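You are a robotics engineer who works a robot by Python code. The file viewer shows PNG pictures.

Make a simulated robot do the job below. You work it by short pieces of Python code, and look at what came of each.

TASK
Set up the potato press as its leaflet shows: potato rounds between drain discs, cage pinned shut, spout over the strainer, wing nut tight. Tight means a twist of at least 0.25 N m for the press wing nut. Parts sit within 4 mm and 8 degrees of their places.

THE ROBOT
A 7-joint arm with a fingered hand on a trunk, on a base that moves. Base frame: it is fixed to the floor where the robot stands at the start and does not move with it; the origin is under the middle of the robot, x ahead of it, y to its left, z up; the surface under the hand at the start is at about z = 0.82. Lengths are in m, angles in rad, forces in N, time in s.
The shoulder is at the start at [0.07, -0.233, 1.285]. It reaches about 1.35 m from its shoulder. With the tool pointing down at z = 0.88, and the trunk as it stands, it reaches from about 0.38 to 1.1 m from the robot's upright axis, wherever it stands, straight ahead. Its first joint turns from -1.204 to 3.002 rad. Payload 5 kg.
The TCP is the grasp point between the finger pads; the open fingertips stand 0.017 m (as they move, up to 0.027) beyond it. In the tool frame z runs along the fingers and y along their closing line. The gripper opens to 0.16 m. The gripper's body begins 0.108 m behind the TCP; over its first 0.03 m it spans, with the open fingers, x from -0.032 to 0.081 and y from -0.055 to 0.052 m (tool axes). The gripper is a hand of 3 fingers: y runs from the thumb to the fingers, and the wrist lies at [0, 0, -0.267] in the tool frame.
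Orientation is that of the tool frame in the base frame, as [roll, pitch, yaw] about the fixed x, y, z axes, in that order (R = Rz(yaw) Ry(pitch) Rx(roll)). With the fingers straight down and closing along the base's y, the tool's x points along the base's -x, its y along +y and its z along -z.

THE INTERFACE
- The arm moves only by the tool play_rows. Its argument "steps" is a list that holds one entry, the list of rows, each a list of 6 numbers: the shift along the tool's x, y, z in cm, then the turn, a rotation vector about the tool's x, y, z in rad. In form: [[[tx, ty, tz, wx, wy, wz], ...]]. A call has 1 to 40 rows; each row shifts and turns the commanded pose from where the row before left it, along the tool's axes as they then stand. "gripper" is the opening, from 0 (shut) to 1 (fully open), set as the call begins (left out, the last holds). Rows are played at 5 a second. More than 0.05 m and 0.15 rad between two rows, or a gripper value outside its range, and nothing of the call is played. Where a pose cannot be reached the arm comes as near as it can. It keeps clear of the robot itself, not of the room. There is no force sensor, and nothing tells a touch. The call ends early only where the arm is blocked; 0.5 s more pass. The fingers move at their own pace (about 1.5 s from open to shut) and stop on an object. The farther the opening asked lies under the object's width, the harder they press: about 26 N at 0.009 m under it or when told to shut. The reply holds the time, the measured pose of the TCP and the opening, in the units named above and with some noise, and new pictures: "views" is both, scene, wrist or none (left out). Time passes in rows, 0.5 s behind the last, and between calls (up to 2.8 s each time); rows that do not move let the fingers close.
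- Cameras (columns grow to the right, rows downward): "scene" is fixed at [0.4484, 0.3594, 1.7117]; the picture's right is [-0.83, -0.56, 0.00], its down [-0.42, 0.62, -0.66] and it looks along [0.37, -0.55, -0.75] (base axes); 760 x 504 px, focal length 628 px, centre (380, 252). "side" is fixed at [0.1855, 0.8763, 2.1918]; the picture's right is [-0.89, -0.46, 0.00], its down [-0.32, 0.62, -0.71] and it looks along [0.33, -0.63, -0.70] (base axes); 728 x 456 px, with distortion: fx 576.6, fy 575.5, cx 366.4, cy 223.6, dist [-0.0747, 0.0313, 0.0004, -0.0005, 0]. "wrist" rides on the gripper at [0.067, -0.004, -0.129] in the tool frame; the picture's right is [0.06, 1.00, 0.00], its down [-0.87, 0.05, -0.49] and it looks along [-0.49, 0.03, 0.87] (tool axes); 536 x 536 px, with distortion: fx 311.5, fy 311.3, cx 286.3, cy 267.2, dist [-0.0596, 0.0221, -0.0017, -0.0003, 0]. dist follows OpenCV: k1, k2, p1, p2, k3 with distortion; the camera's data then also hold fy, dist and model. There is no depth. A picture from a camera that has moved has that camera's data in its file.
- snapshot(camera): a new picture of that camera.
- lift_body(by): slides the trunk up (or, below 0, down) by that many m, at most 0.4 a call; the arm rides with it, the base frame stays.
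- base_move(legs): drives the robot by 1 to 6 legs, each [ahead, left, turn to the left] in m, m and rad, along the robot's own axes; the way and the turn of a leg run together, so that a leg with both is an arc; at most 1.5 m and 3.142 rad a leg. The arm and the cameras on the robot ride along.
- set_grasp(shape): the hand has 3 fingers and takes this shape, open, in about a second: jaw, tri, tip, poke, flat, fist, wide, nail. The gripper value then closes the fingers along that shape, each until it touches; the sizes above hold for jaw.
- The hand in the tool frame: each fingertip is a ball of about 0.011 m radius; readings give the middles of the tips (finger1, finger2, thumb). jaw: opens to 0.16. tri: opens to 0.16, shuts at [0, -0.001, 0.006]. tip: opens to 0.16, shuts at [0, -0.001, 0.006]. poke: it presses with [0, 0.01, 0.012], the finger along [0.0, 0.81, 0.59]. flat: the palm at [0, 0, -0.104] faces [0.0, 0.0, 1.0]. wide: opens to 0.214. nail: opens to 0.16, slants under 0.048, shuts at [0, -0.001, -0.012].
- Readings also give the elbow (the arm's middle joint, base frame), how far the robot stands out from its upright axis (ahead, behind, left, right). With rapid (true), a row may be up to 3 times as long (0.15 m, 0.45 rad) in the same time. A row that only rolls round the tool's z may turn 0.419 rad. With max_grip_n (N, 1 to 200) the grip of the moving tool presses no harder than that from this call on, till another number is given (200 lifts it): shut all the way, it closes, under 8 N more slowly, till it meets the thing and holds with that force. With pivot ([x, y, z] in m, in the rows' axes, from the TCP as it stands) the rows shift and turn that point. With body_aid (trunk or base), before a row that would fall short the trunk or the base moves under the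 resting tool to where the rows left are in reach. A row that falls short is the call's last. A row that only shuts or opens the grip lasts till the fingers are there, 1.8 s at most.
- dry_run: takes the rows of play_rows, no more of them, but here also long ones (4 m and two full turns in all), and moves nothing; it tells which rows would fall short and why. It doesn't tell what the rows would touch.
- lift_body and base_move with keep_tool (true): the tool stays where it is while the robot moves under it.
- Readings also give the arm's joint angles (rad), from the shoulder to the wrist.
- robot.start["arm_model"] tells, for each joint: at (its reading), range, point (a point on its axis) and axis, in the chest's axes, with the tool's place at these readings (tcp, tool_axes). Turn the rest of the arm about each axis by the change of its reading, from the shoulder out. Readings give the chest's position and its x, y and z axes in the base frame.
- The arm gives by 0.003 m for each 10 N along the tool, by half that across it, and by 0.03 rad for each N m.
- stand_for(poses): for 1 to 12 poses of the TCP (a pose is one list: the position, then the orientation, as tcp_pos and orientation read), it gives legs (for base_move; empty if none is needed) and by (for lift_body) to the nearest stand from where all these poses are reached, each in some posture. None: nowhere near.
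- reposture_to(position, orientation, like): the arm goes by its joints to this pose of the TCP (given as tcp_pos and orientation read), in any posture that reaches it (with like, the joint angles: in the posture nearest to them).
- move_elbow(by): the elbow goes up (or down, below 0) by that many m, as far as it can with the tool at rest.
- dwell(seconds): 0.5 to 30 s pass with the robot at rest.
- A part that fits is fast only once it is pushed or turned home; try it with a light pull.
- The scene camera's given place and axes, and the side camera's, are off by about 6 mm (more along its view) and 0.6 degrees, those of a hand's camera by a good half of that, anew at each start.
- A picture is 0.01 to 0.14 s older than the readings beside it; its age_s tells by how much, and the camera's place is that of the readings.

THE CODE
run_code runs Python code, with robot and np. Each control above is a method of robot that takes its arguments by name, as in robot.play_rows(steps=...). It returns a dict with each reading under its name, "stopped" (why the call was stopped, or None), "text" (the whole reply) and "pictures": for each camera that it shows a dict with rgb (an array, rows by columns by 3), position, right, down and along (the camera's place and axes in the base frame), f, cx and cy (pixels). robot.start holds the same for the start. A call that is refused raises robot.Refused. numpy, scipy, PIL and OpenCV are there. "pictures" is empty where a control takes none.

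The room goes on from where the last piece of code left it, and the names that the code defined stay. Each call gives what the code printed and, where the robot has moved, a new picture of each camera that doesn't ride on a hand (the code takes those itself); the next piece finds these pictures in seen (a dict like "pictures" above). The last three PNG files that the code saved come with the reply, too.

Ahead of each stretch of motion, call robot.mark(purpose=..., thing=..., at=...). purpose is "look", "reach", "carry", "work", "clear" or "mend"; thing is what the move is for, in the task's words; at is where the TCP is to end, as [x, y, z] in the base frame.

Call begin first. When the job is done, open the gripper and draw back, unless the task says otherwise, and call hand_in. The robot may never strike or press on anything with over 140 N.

Request:
begin()

```text
The code runs in /workdir/runs/start0.
clock: 0.0
tcp_pos: [0.5205, -0.4339, 1.1745]
orientation: [3.138, 0.0, 3.139]
width: 0.16
shape: jaw
fingertips: [[0.0149, 0.0893, 0.0074], [-0.0155, 0.0898, 0.0071], [-0.0005, -0.0916, 0.0049]]
joint angles: [-0.136, 2.279, 0.295, 2.278, -1.141, 0.578, 0.995]
elbow: [0.1562, -0.6543, 1.6503]
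trunk travel left (down, up): [-0.675, 0.265]
robot x, y, heading: [0.0005, 0.0021, 0.001]
stands out: [0.585, 0.28, 0.28, 0.762]
chest position: [0.0031, -0.0063, 1.2854]
chest axes: [[1.0, 0.0, -0.0024], [0.0, 1.0, 0.005], [0.0024, -0.005, 1.0]]
at 0 s; pictures: scene, side
```

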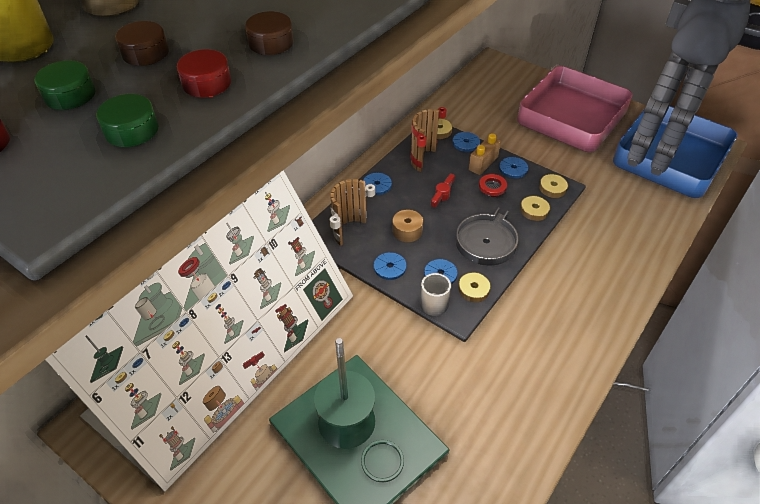

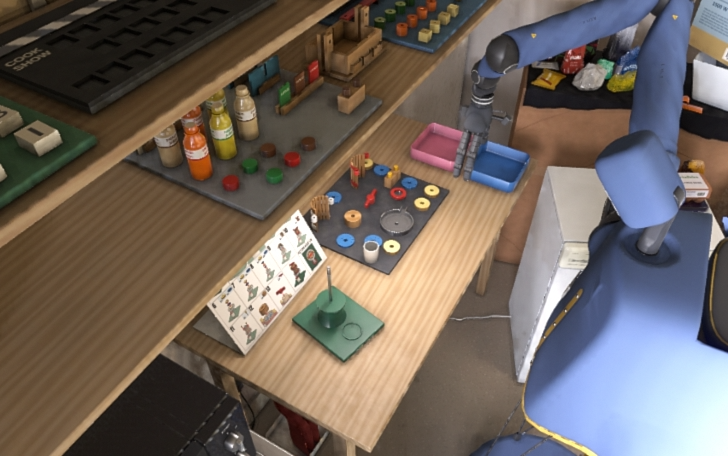

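```python
import numpy as np, cv2, json
from PIL import Image
print(robot.start.keys())
print({k:v for k,v in robot.start.items() if k not in ('pictures',)})
s=robot.snapshot(camera='scene'); print(s['text'])
P=s['pictures']['scene']; print({k:v for k,v in P.items() if k!='rgb'})
def up(rgb,box,k,name):
    x0,y0,x1,y1=box
    im=cv2.resize(np.ascontiguousarray(rgb[y0:y1,x0:x1]),None,fx=k,fy=k,interpolation=cv2.INTER_CUBIC)
    Image.fromarray(im).save(name)
up(P['rgb'],(40,160,360,500),4,'leaf.png')
up(P['rgb'],(300,80,600,350),4,'mat.png')
w=robot.snapshot(camera='wrist'); W=w['pictures']['wrist']; print({k:v for k,v in W.items() if k!='rgb'})
up(W['rgb'],(0,0,536,536),2,'wrist.png')
```

```text
dict_keys(['stopped', 'text', 'clock', 'tcp_pos', 'orientation', 'width', 'shape', 'fingertips', 'joint angles', 'elbow', 'trunk travel left (down, up)', 'robot x, y, heading', 'stands out', 'chest position', 'chest axes', 'pictures', 'arm_model'])
{'stopped': None, 'text': 'clock: 0.0\ntcp_pos: [0.5205, -0.4339, 1.1745]\norientation: [3.138, 0.0, 3.139]\nwidth: 0.16\nshape: jaw\nfingertips: [[0.0149, 0.0893, 0.0074], [-0.0155, 0.0898, 0.0071], [-0.0005, -0.0916, 0.0049]]\njoint angles: [-0.136, 2.279, 0.295, 2.278, -1.141, 0.578, 0.995]\nelbow: [0.1562, -0.6543, 1.6503]\ntrunk travel left (down, up): [-0.675, 0.265]\nrobot x, y, heading: [0.0005, 0.0021, 0.001]\nstands out: [0.585, 0.28, 0.28, 0.762]\nchest position: [0.0031, -0.0063, 1.2854]\nchest axes: [[1.0, 0.0, -0.0024], [0.0, 1.0, 0.005], [0.0024, -0.005, 1.0]]', 'clock': 0.0, 'tcp_pos': [0.5205, -0.4339, 1.1745], 'orientation': [3.138, 0.0, 3.139], 'width': 0.16, 'shape': 'jaw', 'fingertips': [[0.0149, 0.0893, 0.0074], [-0.0155, 0.0898, 0.0071], [-0.0005, -0.0916, 0.0049]], 'joint angles': [-0.136, 2.279, 0.295, 2.278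, -1.141, 0.578, 0.995], 'elbow': [0.1562, -0.6543, 1.6503], 'trunk travel left (down, up)': [-0.675, 0.265], 'robot x, y, heading': [0.0005, 0.0021, 0.001], 'stands out': [0.585, 0.28, 0.28, 0.762], 'chest position': [0.0031, -0.0063, 1.2854], 'chest axes': [[1.0, 0.0, -0.0024], [0.0, 1.0, 0.005], [0.0024, -0.005, 1.0]], 'arm_model': {'at': [-0.13544, 2.27992, 0.29548, 2.27713, -1.14127, 0.57805, 0.99431], 'range': [[-1.15192, 2.96706], [-0.40143, 2.56563], [-2.56563, 2.56563], [0.03491, 2.51327], [-1.46608, 1.46608], [-2.00713, 2.00713], [-3.00197, 3.00197]], 'point': [[0.067, -0.1389, 0.0014], [0.067, -0.2268, 0.0018], [0.0815, -0.3541, 0.1112], [0.1523, -0.6441, 0.3698], [0.4704, -0.3917, 0.2414], [0.5138, -0.4205, 0.1629], [0.514, -0.4209, 0.1079]], 'axis': [[0.0, -1.0, 0.005], [-0.9912, 0.0007, 0.1327], [0.0864, -0.7557, 0.6492], [-0.1923, 0.6267, 0.7552], [0.7001, -0.4516, 0.5531], [0.5451, 0.8384, -0.0055], [0.0036, -0.009, -1.0]], 'slides': [False, False, False, False, False, False, False], 'tcp': [0.5148, -0.4228, -0.1038], 'tool_axes': [[-1.0, 0.0, -0.0036], [0.0001, 1.0, -0.009], [0.0036, -0.009, -1.0]]}}
taken
{'position': array([0.4484, 0.3594, 1.7117]), 'right': array([-0.8297, -0.5583,  0.    ]), 'down': array([-0.42  ,  0.6241, -0.6588]), 'along': array([ 0.3678, -0.5466, -0.7523]), 'f': 627.6, 'cx': 380.0, 'cy': 252.0, 'age_s': 0.099}
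{'position': array([ 0.4525, -0.4391,  1.3028]), 'right': array([-6.170e-02,  9.981e-01,  5.000e-04]), 'down': array([0.8693, 0.0535, 0.4914]), 'along': array([ 0.4904,  0.0307, -0.8709]), 'f': 311.5, 'cx': 286.3, 'cy': 267.2, 'fy': 311.3, 'dist': array([-0.0596,  0.0221, -0.0017, -0.0003,  0.    ]), 'model': 'radial', 'age_s': 0.125}
at 0 s; pictures: leaf.png, mat.png, wrist.png
```

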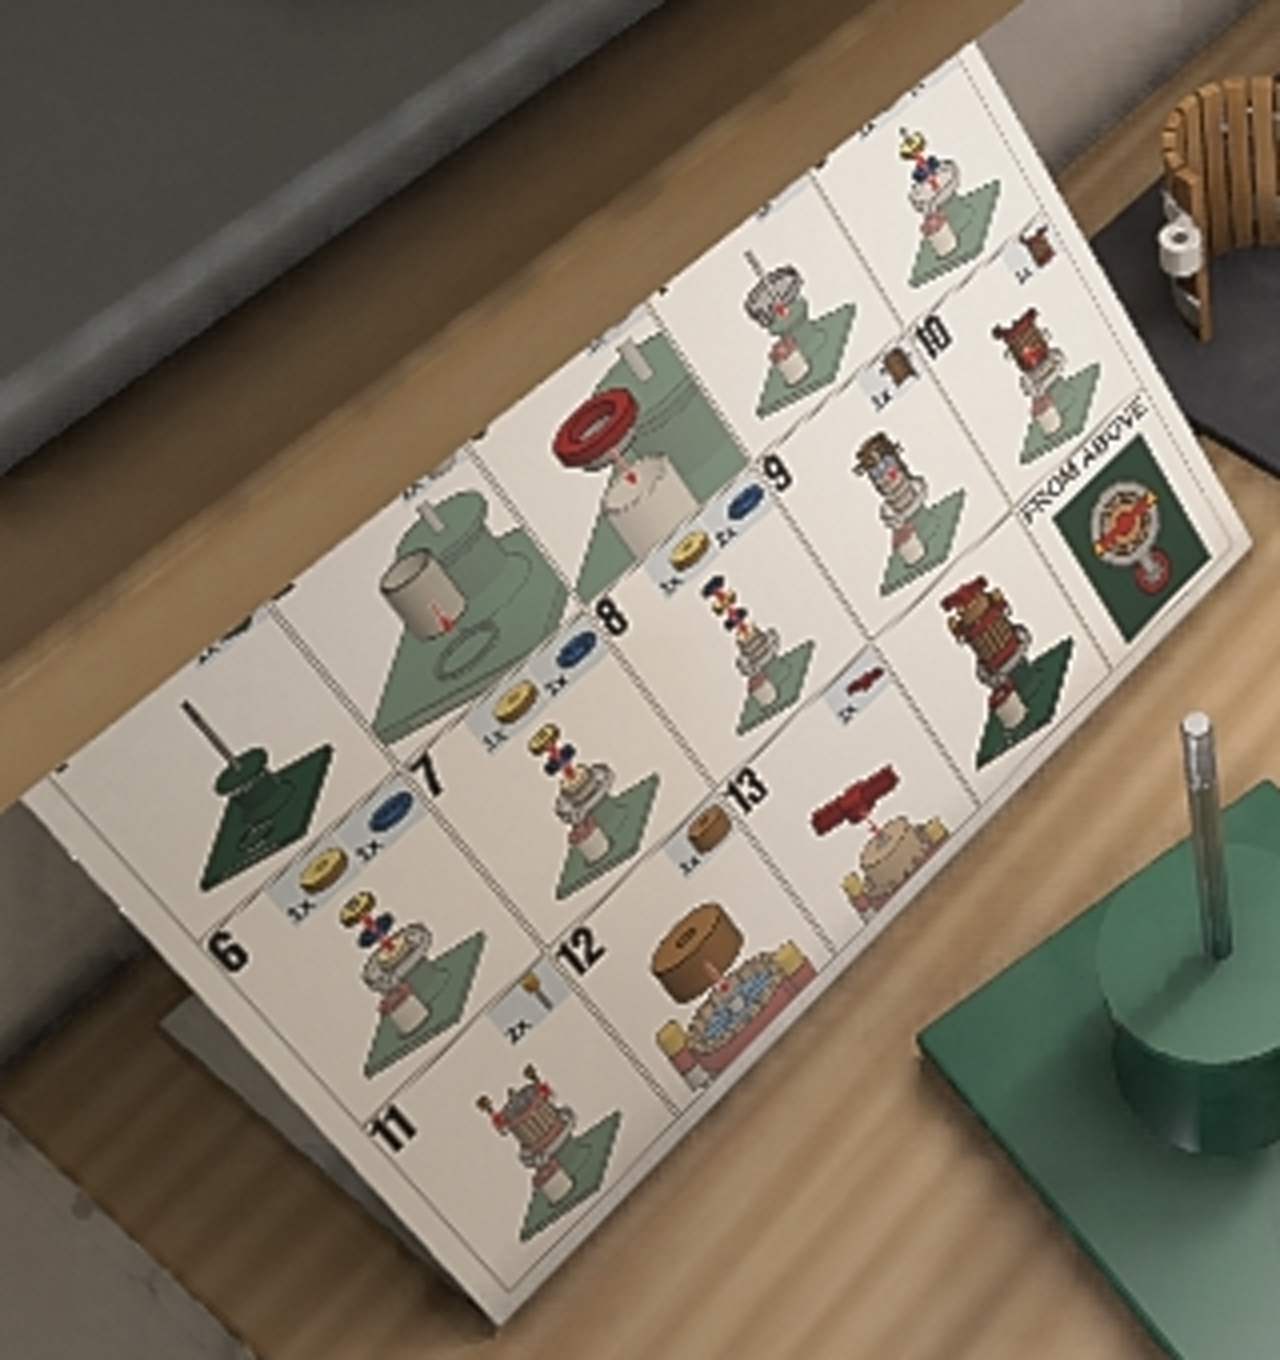

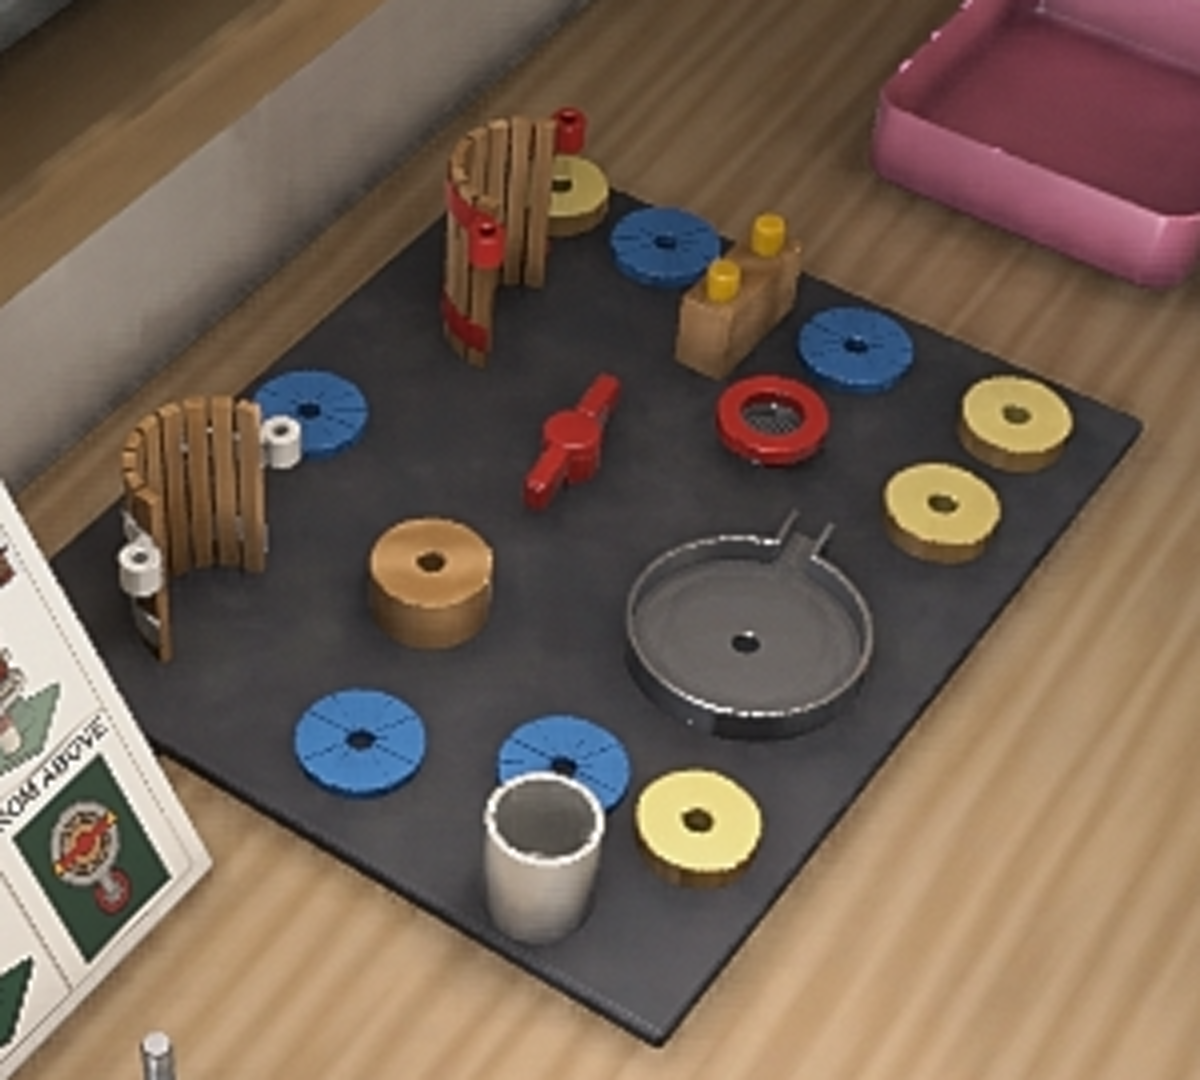

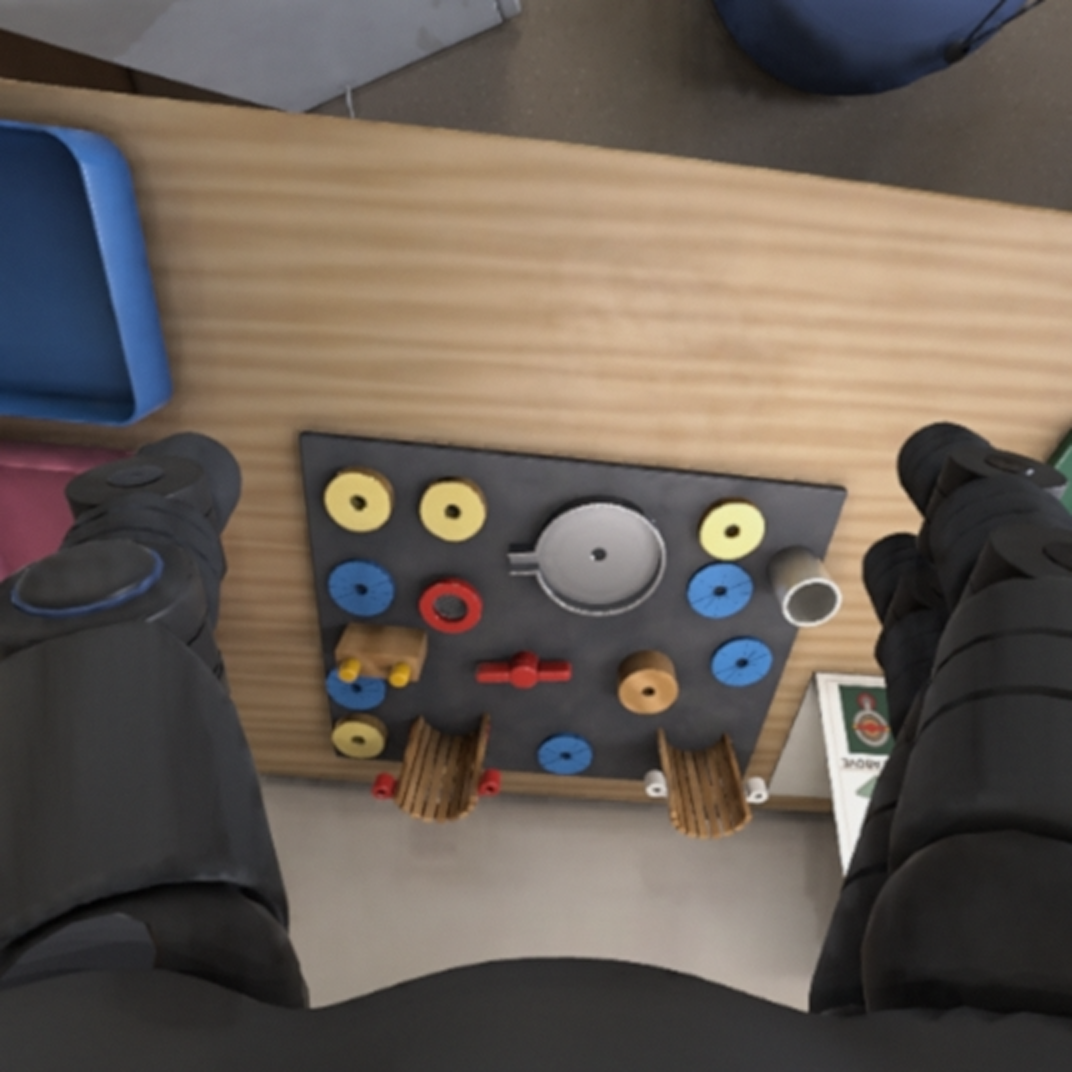

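```python
def avg(cam,n=8):
    acc=None
    for i in range(n):
        p=robot.snapshot(camera=cam)['pictures'][cam]
        acc=p['rgb'].astype(np.float32) if acc is None else acc+p['rgb']
    q=dict(p); q['rgb']=np.clip(acc/n+0.5,0,255).astype(np.uint8); q['f32']=acc/n
    return q
S0=avg('scene',10); D0=avg('side',10); W0=avg('wrist',10)
print({k:v for k,v in D0.items() if k not in('rgb','f32')})
# rectify the leaflet: corners in scene px
src=np.float32([[40+20/4,160+800/4],[40+975/4,160+40/4],[40+1250/4,160+545/4],[40+500/4,160+1325/4]])
dst=np.float32([[0,0],[1800,0],[1800,1100],[0,1100]])
H=cv2.getPerspectiveTransform(src,dst)
r=cv2.warpPerspective(S0['rgb'],H,(1800,1100),flags=cv2.INTER_CUBIC)
Image.fromarray(r).save('leafr.png')
up(D0['rgb'],(190,130,470,380),5,'side.png')
up(S0['rgb'],(250,320,470,504),6,'base.png')
```

```text
{'position': array([0.1855, 0.8763, 2.1918]), 'right': array([-0.887 , -0.4618,  0.    ]), 'down': array([-0.3242,  0.6228, -0.7121]), 'along': array([ 0.3288, -0.6316, -0.7021]), 'f': 576.6, 'cx': 366.4, 'cy': 223.6, 'fy': 575.5, 'dist': array([-0.0747,  0.0313,  0.0004, -0.0005,  0.    ]), 'model': 'radial', 'age_s': 0.131}
at 0 s; pictures: leafr.png, side.png, base.png
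```

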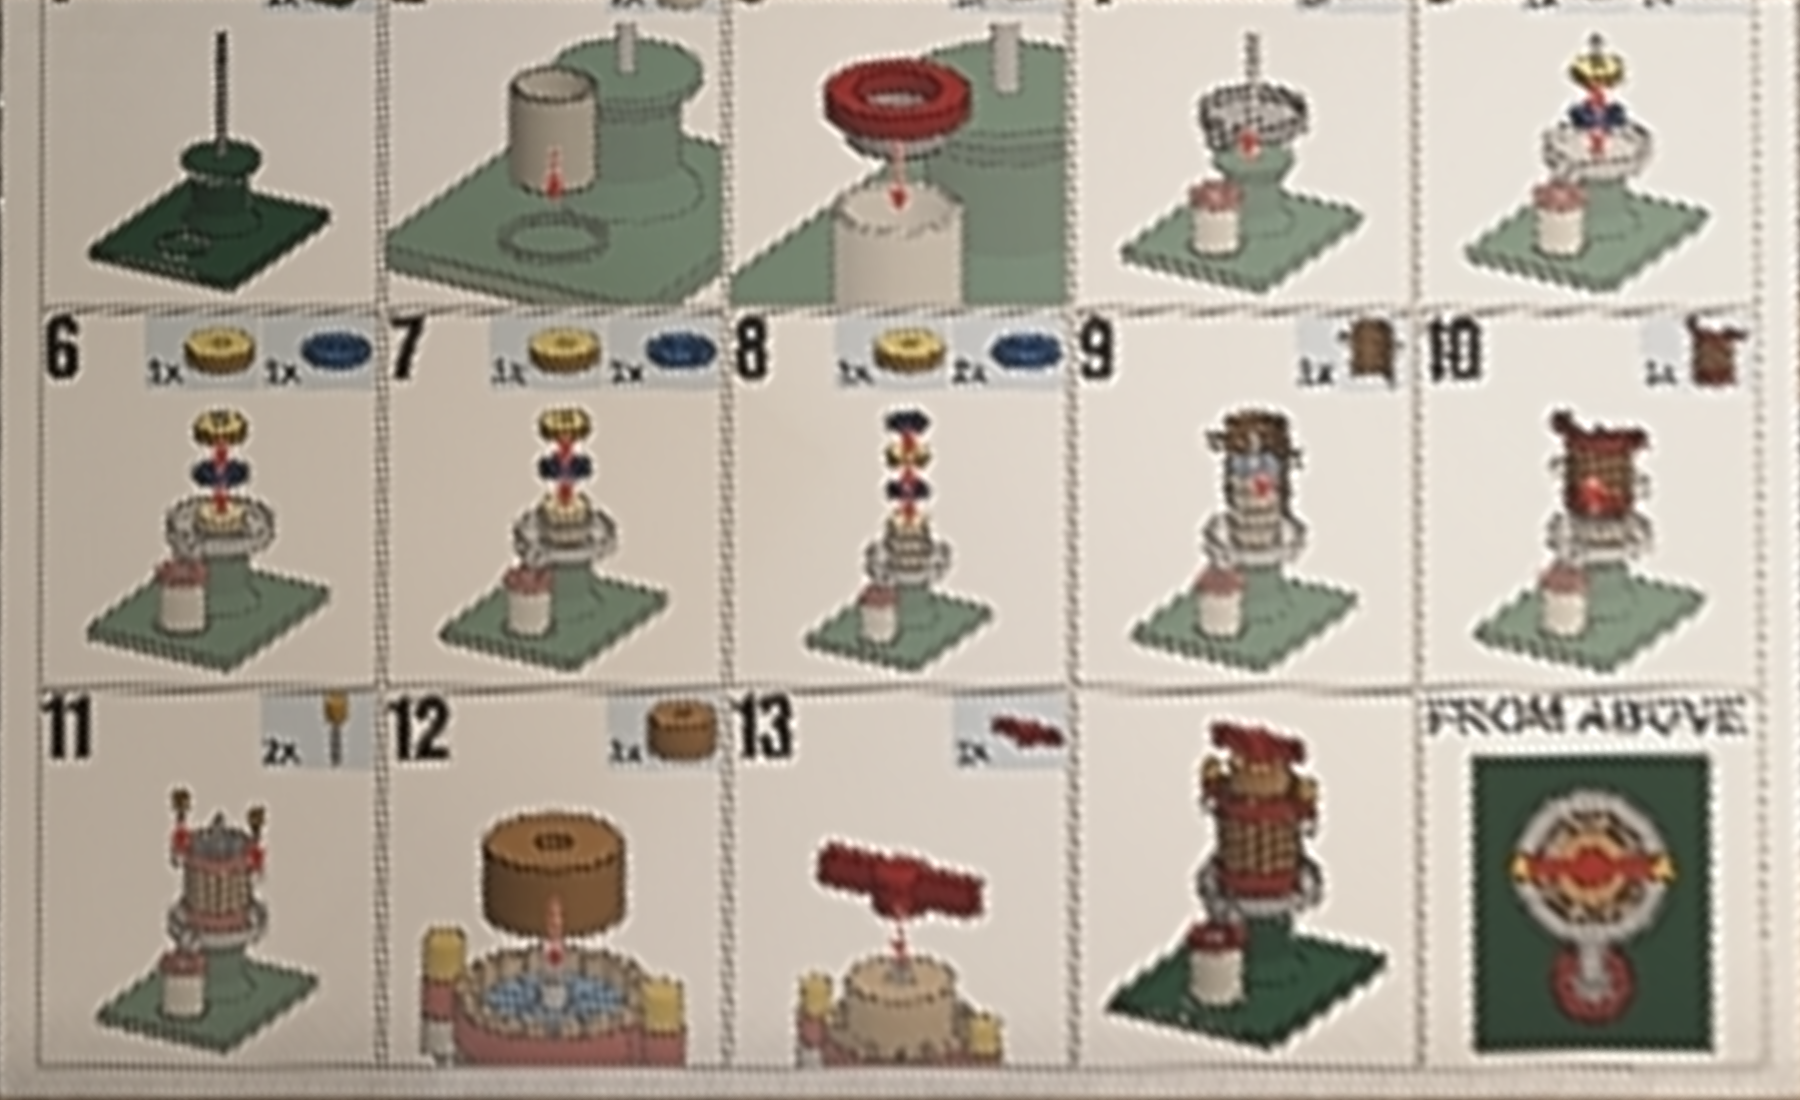

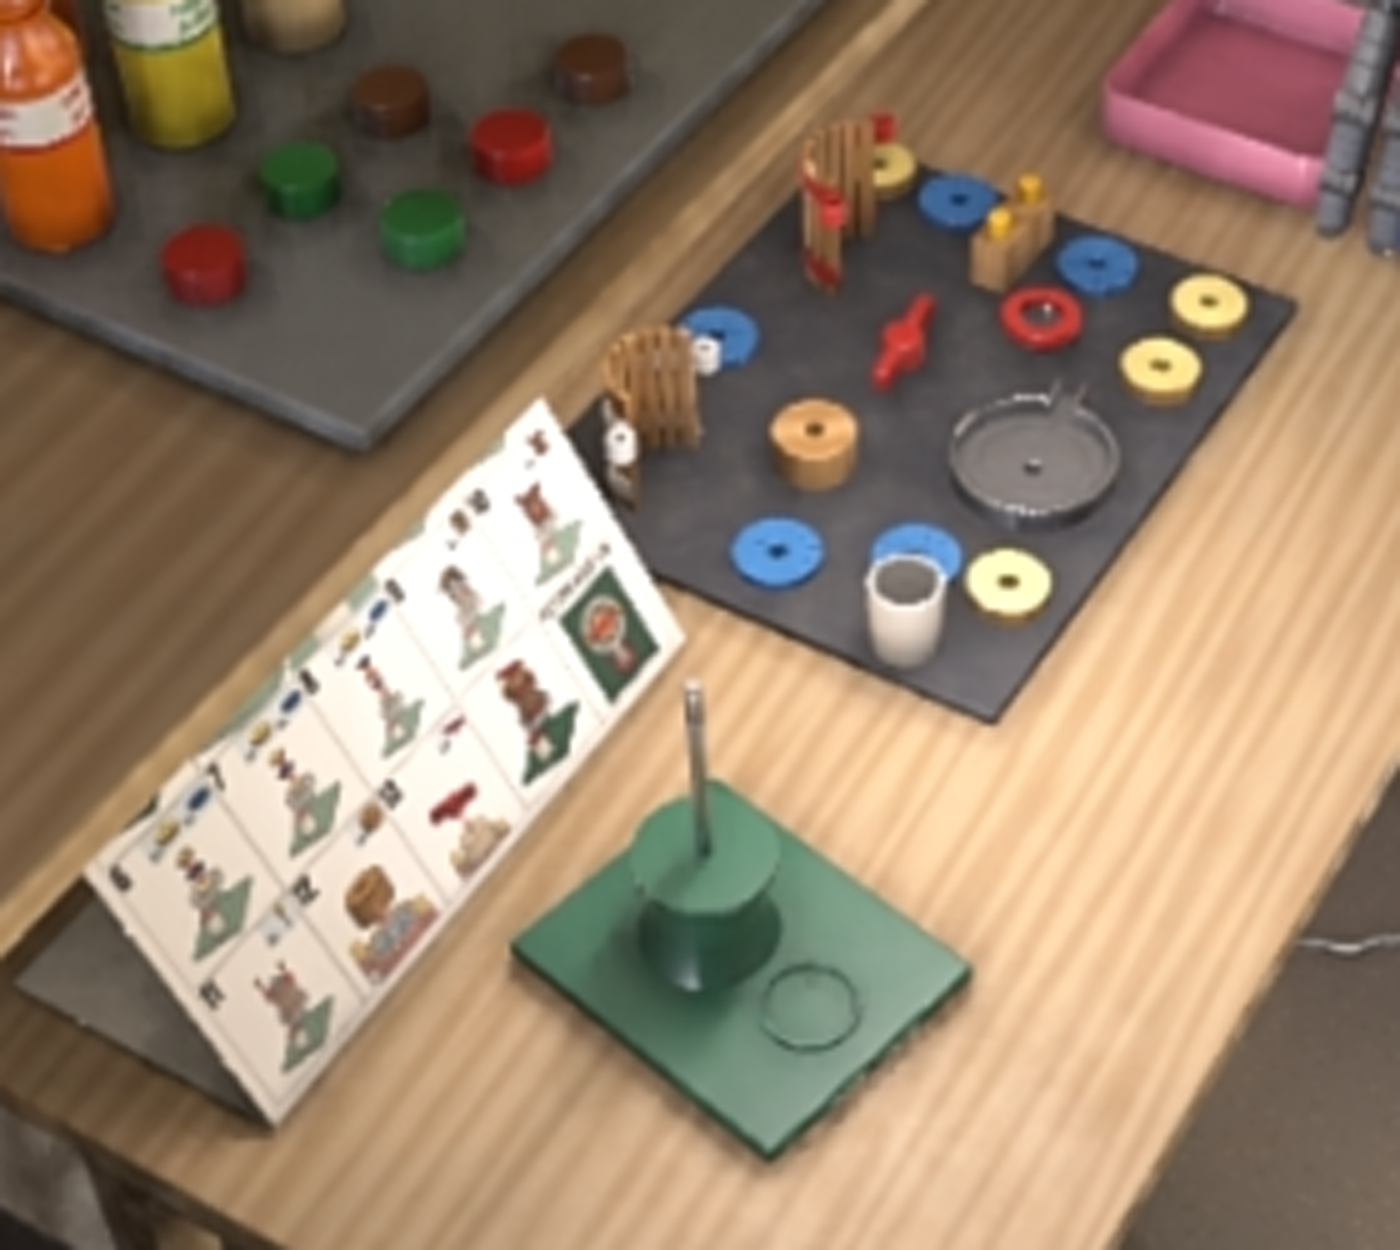

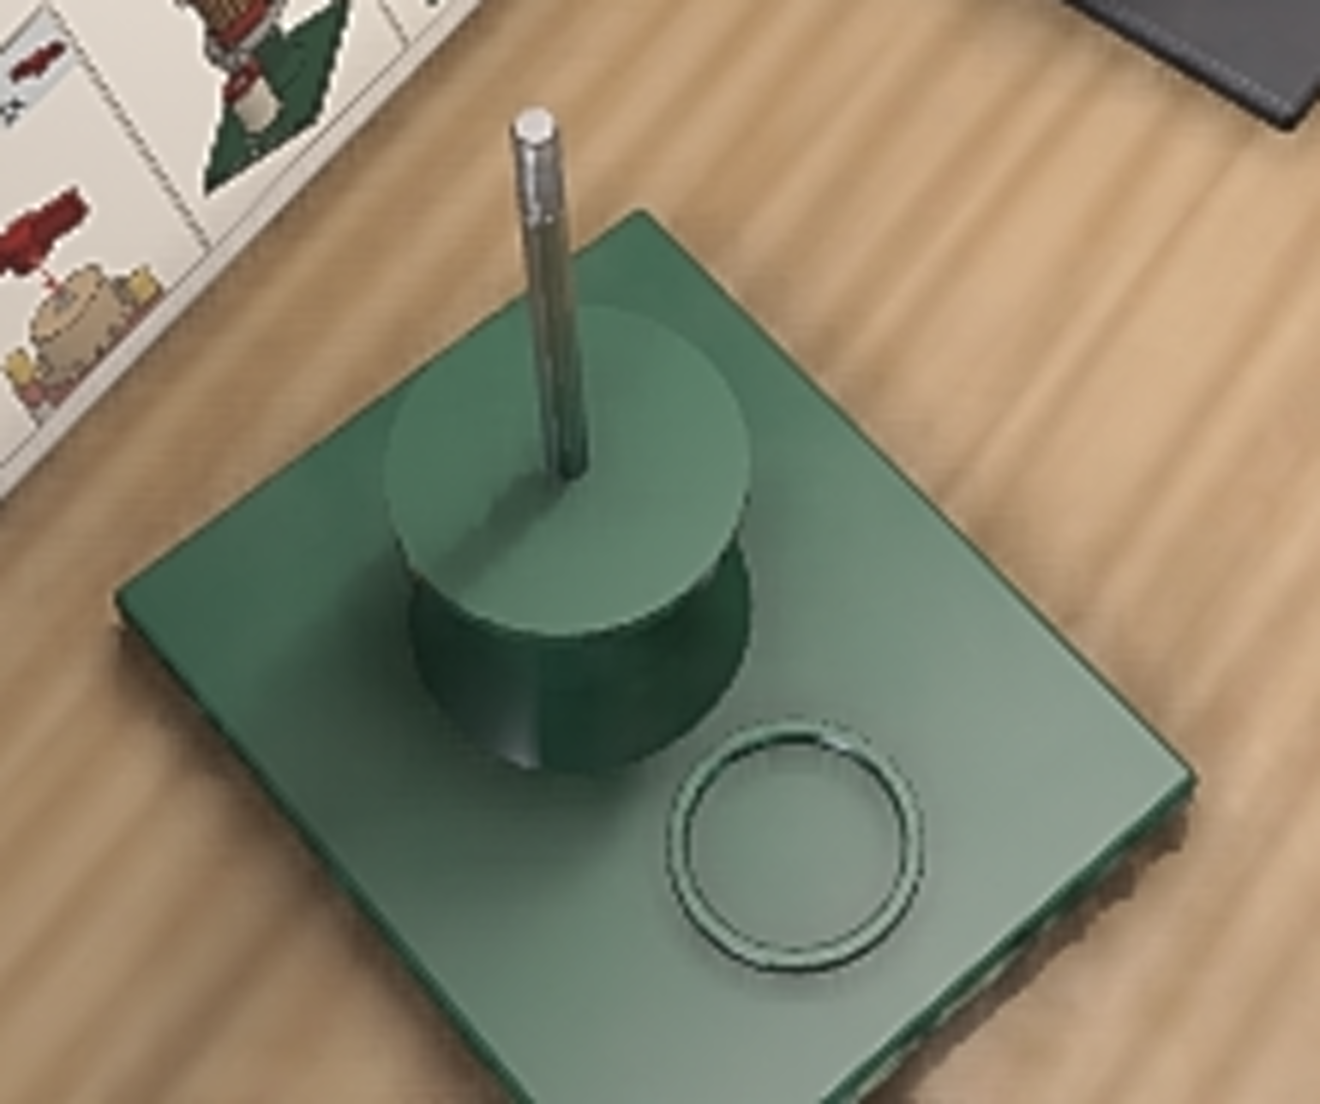

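```python
from scipy.spatial.transform import Rotation as Rot
from scipy.optimize import least_squares
def camR(c):
    R=np.array([c['right'],c['down'],c['along']],float)
    U,_,Vt=np.linalg.svd(R); return U@Vt
def camK(c):
    return np.array([[c['f'],0,c['cx']],[0,c.get('fy',c['f']),c['cy']],[0,0,1.]])
def camD(c): return np.array(c.get('dist',np.zeros(5)),float)
def proj(c,X):
    X=np.atleast_2d(np.array(X,float)); Y=(X-c['position'])@camR(c).T
    x=Y[:,0]/Y[:,2]; y=Y[:,1]/Y[:,2]; k1,k2,p1,p2,k3=camD(c); r2=x*x+y*y
    g=1+k1*r2+k2*r2*r2+k3*r2**3
    xd=x*g+2*p1*x*y+p2*(r2+2*x*x); yd=y*g+p1*(r2+2*y*y)+2*p2*x*y
    K=camK(c); return np.stack([K[0,0]*xd+K[0,2],K[1,1]*yd+K[1,2]],1)
def ray(c,uv):
    uv=np.atleast_2d(np.array(uv,float))
    n=cv2.undistortPointsIter(uv.reshape(-1,1,2),camK(c),camD(c),None,None,(3,50,1e-10)).reshape(-1,2)
    d=np.c_[n,np.ones(len(n))]@camR(c); return d/np.linalg.norm(d,axis=1,keepdims=True)
def onz(c,uv,z):
    d=ray(c,uv); t=(z-c['position'][2])/d[:,2]; r=c['position']+d*t[:,None]
    return r[0] if len(r)==1 else r
def tri(obs):
    A=np.zeros((3,3)); b=np.zeros(3)
    for c,uv in obs:
        d=ray(c,uv)[0]; M=np.eye(3)-np.outer(d,d); A+=M; b+=M@c['position']
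    X=np.linalg.solve(A,b)
    return X,[np.round(proj(c,X)[0]-uv,1) for c,uv in obs]
def z2p(u,v,box,k): return np.array([box[0]+(u+0.5)/k-0.5,box[1]+(v+0.5)/k-0.5])
mb=(300,80); sb=(190,130)
feat={ # scene(mat.png x4), side(x5), wrist(x2)
'potA':((1016,414),(1209,301),(358,502)),
'potB':((941,503),(1160,365),(452,512)),
'potC':((697,820),(1008,581),(732,531)),
'potD':((561,185),(879,163),(359,740)),
'disc1':((855,345),(1097,263),(361,587)),
'disc2':((665,242),(958,199),(357,688)),
'disc3':((309,410),(716,334),(565,754)),
'disc4':((360,739),(777,551),(741,662)),
'disc5':((564,766),None,(720,590)),
'block':((431,561),(815,429),(648,691)),
'tray':((745,642),(1033,467),(598,554)),
'cup':((544,816),(906,580),(811,601)),
'nut':((572,430),(903,335),(524,673)),
'pin1':((769,224),(1030,184),(349,672)),
'pin2':((723,269),(1001,217),(399,679)),
'wk1':((282,430),(706,346),(655,786)),
'wk2':((140,556),(620,438),(757,792)),
'rk1':((569,118),(883,120),(383,789)),
'rk2':((486,231),(832,203),(491,784)),
'strainer':((773,413),(1042,315),(450,606)),
'matc1':((1140,422),(1296,303),(301,434)),
'matc2':((657,1040),(993,718),(845,489)),
}
OB={}
for k,(a,b,c) in feat.items():
    o=[]
    if a: o.append((S0,z2p(*a,mb,4)))
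    if b: o.append((D0,z2p(*b,sb,5)))
    if c: o.append((W0,z2p(*c,(0,0),2)))
    OB[k]=o
    X,e=tri(o); print(k,X.round(4),e)
for k,a,b in [('rodtop',z2p(535,125,(250,320),6),z2p(694,686,sb,5)),('rodbot',z2p(569,468,(250,320),6),z2p(704,851,sb,5)),('ring',z2p(796,843,(250,320),6),z2p(810,1006,sb,5)),('bc1',z2p(640,210,(250,320),6),z2p(714,780,sb,5)),('bc2',z2p(116,597,(250,320),6),z2p(512,946,sb,5)),('bc3',z2p(1195,775,(250,320),6),z2p(971,967,sb,5)),('shelfmat',np.array([34,277]),z2p(362,445,sb,5)),('leafbr',z2p(1250,545,(40,160),4),z2p(685,635,sb,5)),('leafbl',z2p(500,1325,(40,160),4),z2p(275,1125,sb,5))]:
    OB[k]=[(S0,a),(D0,b)]
    X,e=tri(OB[k]); print(k,X.round(4),e)
```

```text
potA [ 0.6844 -0.5969  0.855 ] [array([-4.4,  3. ]), array([ 2.3, -2.2]), array([ 0.8, -0.3])]
potB [ 0.69   -0.5222  0.8515] [array([-4.5,  2.8]), array([ 2.2, -2.1]), array([ 0.6, -0.7])]
potC [ 0.6963 -0.2899  0.8464] [array([-4.2,  2.1]), array([ 1.8, -1.6]), array([ 0.1, -0.7])]
potD [ 0.9652 -0.6299  0.8526] [array([-3.6,  3.7]), array([ 2.1, -2.1]), array([-0.1,  0.5])]
disc1 [ 0.7759 -0.6078  0.8459] [array([-3.9,  3.7]), array([ 2.2, -2.2]), array([0.2, 0.6])]
disc2 [ 0.8971 -0.6253  0.847 ] [array([-3.6,  3.7]), array([ 2.1, -2.1]), array([0.1, 0.4])]
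disc3 [ 0.9848 -0.4155  0.8409] [array([-3. ,  3.4]), array([ 1.6, -1.7]), array([-0.4,  0.5])]
disc4 [ 0.8454 -0.2511  0.8388] [array([-3.3,  2.7]), array([ 1.6, -1.7]), array([-0.2, -0.3])]
disc5 [ 0.7555 -0.29    0.8493] [array([-0.1, -0.1]), array([ 0. , -0.1])]
block [ 0.866  -0.3424  0.8631] [array([-3.2,  3.1]), array([ 1.6, -1.8]), array([-0.2,  0. ])]
tray [ 0.7298 -0.3998  0.8396] [array([-4.2,  2.6]), array([ 1.9, -1.9]), array([ 0.2, -0.6])]
cup [ 0.7373 -0.2253  0.8871] [array([-3.6,  2.5]), array([ 1.8, -1.4]), array([-0.3,  0.1])]
nut [ 0.8591 -0.4611  0.8562] [array([-3.4,  3.8]), array([ 2. , -1.8]), array([-0.4,  1. ])]
pin1 [ 0.8336 -0.6111  0.8951] [array([-3.5,  4.4]), array([ 2.1, -2.2]), array([-0.2,  1.2])]
pin2 [ 0.8365 -0.5672  0.8955] [array([-3.3,  4. ]), array([ 1.8, -2.2]), array([0.1, 0.5])]
wk1 [ 0.9418 -0.3321  0.9135] [array([-2.7,  3.7]), array([ 1.6, -1.6]), array([-0.6,  1. ])]
wk2 [ 0.9484 -0.232   0.9115] [array([-2.5,  4. ]), array([ 1.4, -1.7]), array([-0.6,  1. ])]
rk1 [ 0.938  -0.5824  0.9345] [array([-3.2,  4.9]), array([ 1.9, -2. ]), array([-0.7,  1.7])]
rk2 [ 0.9273 -0.485   0.9318] [array([-3.2,  4.8]), array([ 1.9, -1.9]), array([-0.8,  1.8])]
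strainer [ 0.783  -0.5271  0.8564] [array([-3.9,  3.7]), array([ 2.1, -2.2]), array([0.1, 0.2])]
matc1 [ 0.6337 -0.64    0.8419] [array([-4.7,  3.3]), array([ 2.4, -2.5]), array([ 1.2, -0.4])]
matc2 [ 0.6604 -0.1943  0.8271] [array([-3.9,  1.3]), array([ 1.7, -1.1]), array([ 0. , -0.6])]
rodtop [0.7518 0.0089 1.0095] [array([-1. , -0.5]), array([0.5, 0.2])]
rodbot [0.7422 0.0216 0.884 ] [array([-2.3, -0.8]), array([1.2, 0.3])]
ring [0.6599 0.047  0.819 ] [array([-3. , -0.5]), array([1.5, 0.1])]
bc1 [ 0.8117 -0.1011  0.7753] [array([-1.8, -0.7]), array([1. , 0.3])]
bc2 [0.8434 0.0842 0.8049] [array([-0.6, -0.4]), array([0.3, 0.2])]
bc3 [ 0.5877 -0.0179  0.8252] [array([-4.2,  0.2]), array([ 2.1, -0.3])]
shelfmat [0.7068 0.2916 1.4595] [array([1.8, 4.9]), array([-0.5, -1.3])]
leafbr [ 0.8994 -0.2117  0.7582] [array([-1.2, -0.7]), array([0.7, 0.3])]
leafbl [0.89   0.2543 0.8143] [array([-0.4, -0.3]), array([0.2, 0.2])]
at 0 s; pictures: none, as the robot has not moved
```

```python
def pose_of(r):
    return np.array(r['tcp_pos'],float), Rot.from_euler('xyz',r['orientation']).as_matrix()
print(s.keys(), w.keys())
p0,R0=pose_of(robot.start)
tips=np.array(robot.start['fingertips'])@R0.T+p0
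def show(c,box,k,name,pts=None,lines=None,gamma=1.0,grid=0):
    x0,y0,x1,y1=[int(round(v)) for v in box]
    H,Wd=c['rgb'].shape[:2]
    src=c['rgb']
    M=np.float32([[k,0,-x0*k+(k-1)/2],[0,k,-y0*k+(k-1)/2]])
    im=cv2.warpAffine(np.ascontiguousarray(src),M,(int((x1-x0)*k),int((y1-y0)*k)),flags=cv2.INTER_CUBIC)
    if gamma!=1: im=(255*(im/255.)**gamma).astype(np.uint8)
    f=lambda uv:(np.array(uv)-[x0,y0]+0.5)*k-0.5
    if grid:
        for gx in range((x0//grid+1)*grid,x1,grid):
            u=int(round(f((gx,0))[0])); cv2.line(im,(u,0),(u,8),(255,255,0),1); cv2.putText(im,str(gx),(u+2,20),0,0.4,(255,255,0),1)
        for gy in range((y0//grid+1)*grid,y1,grid):
            v=int(round(f((0,gy))[1])); cv2.line(im,(0,v),(8,v),(255,255,0),1); cv2.putText(im,str(gy),(10,v+4),0,0.4,(255,255,0),1)
    if pts is not None:
        for q in np.atleast_2d(pts):
            u,v=f(q)
            if np.isfinite(u) and abs(u)<1e5 and abs(v)<1e5: cv2.drawMarker(im,(int(round(u)),int(round(v))),(0,255,0),cv2.MARKER_CROSS,10,1)
    if lines is not None:
        for L in lines:
            q=np.round(f(np.array(L))*16).astype(np.int32); cv2.polylines(im,[q],False,(0,255,255),1,cv2.LINE_AA,4)
    if name: Image.fromarray(im).save(name)
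    return im
def circ(cen,r,n=60,R=None):
    a=np.linspace(0,2*np.pi,n+1); P=np.c_[r*np.cos(a),r*np.sin(a),0*a]
    if R is not None: P=P@np.array(R).T
    return P+cen
def ball(c,cen,r):
    d=cen-c['position']; d/=np.linalg.norm(d); a=np.cross(d,[0.3,0.2,1]); a/=np.linalg.norm(a); b=np.cross(d,a)
    return proj(c,circ(cen,r,40,np.c_[a,b,d]))
show(S0,(600,0,760,200),6,'a.png',pts=proj(S0,tips),lines=[ball(S0,t,0.011) for t in tips],gamma=0.7)
show(D0,(430,60,530,200),8,'b.png',pts=proj(D0,tips),lines=[ball(D0,t,0.011) for t in tips],gamma=0.7)
show(W0,(0,150,536,400),3,'c.png',pts=proj(W0,tips),lines=[ball(W0,t,0.011) for t in tips],gamma=0.6)
```

```text
dict_keys(['stopped', 'text', 'taken', 'pictures']) dict_keys(['stopped', 'text', 'taken', 'pictures'])
at 0 s; pictures: a.png, b.png, c.png
```

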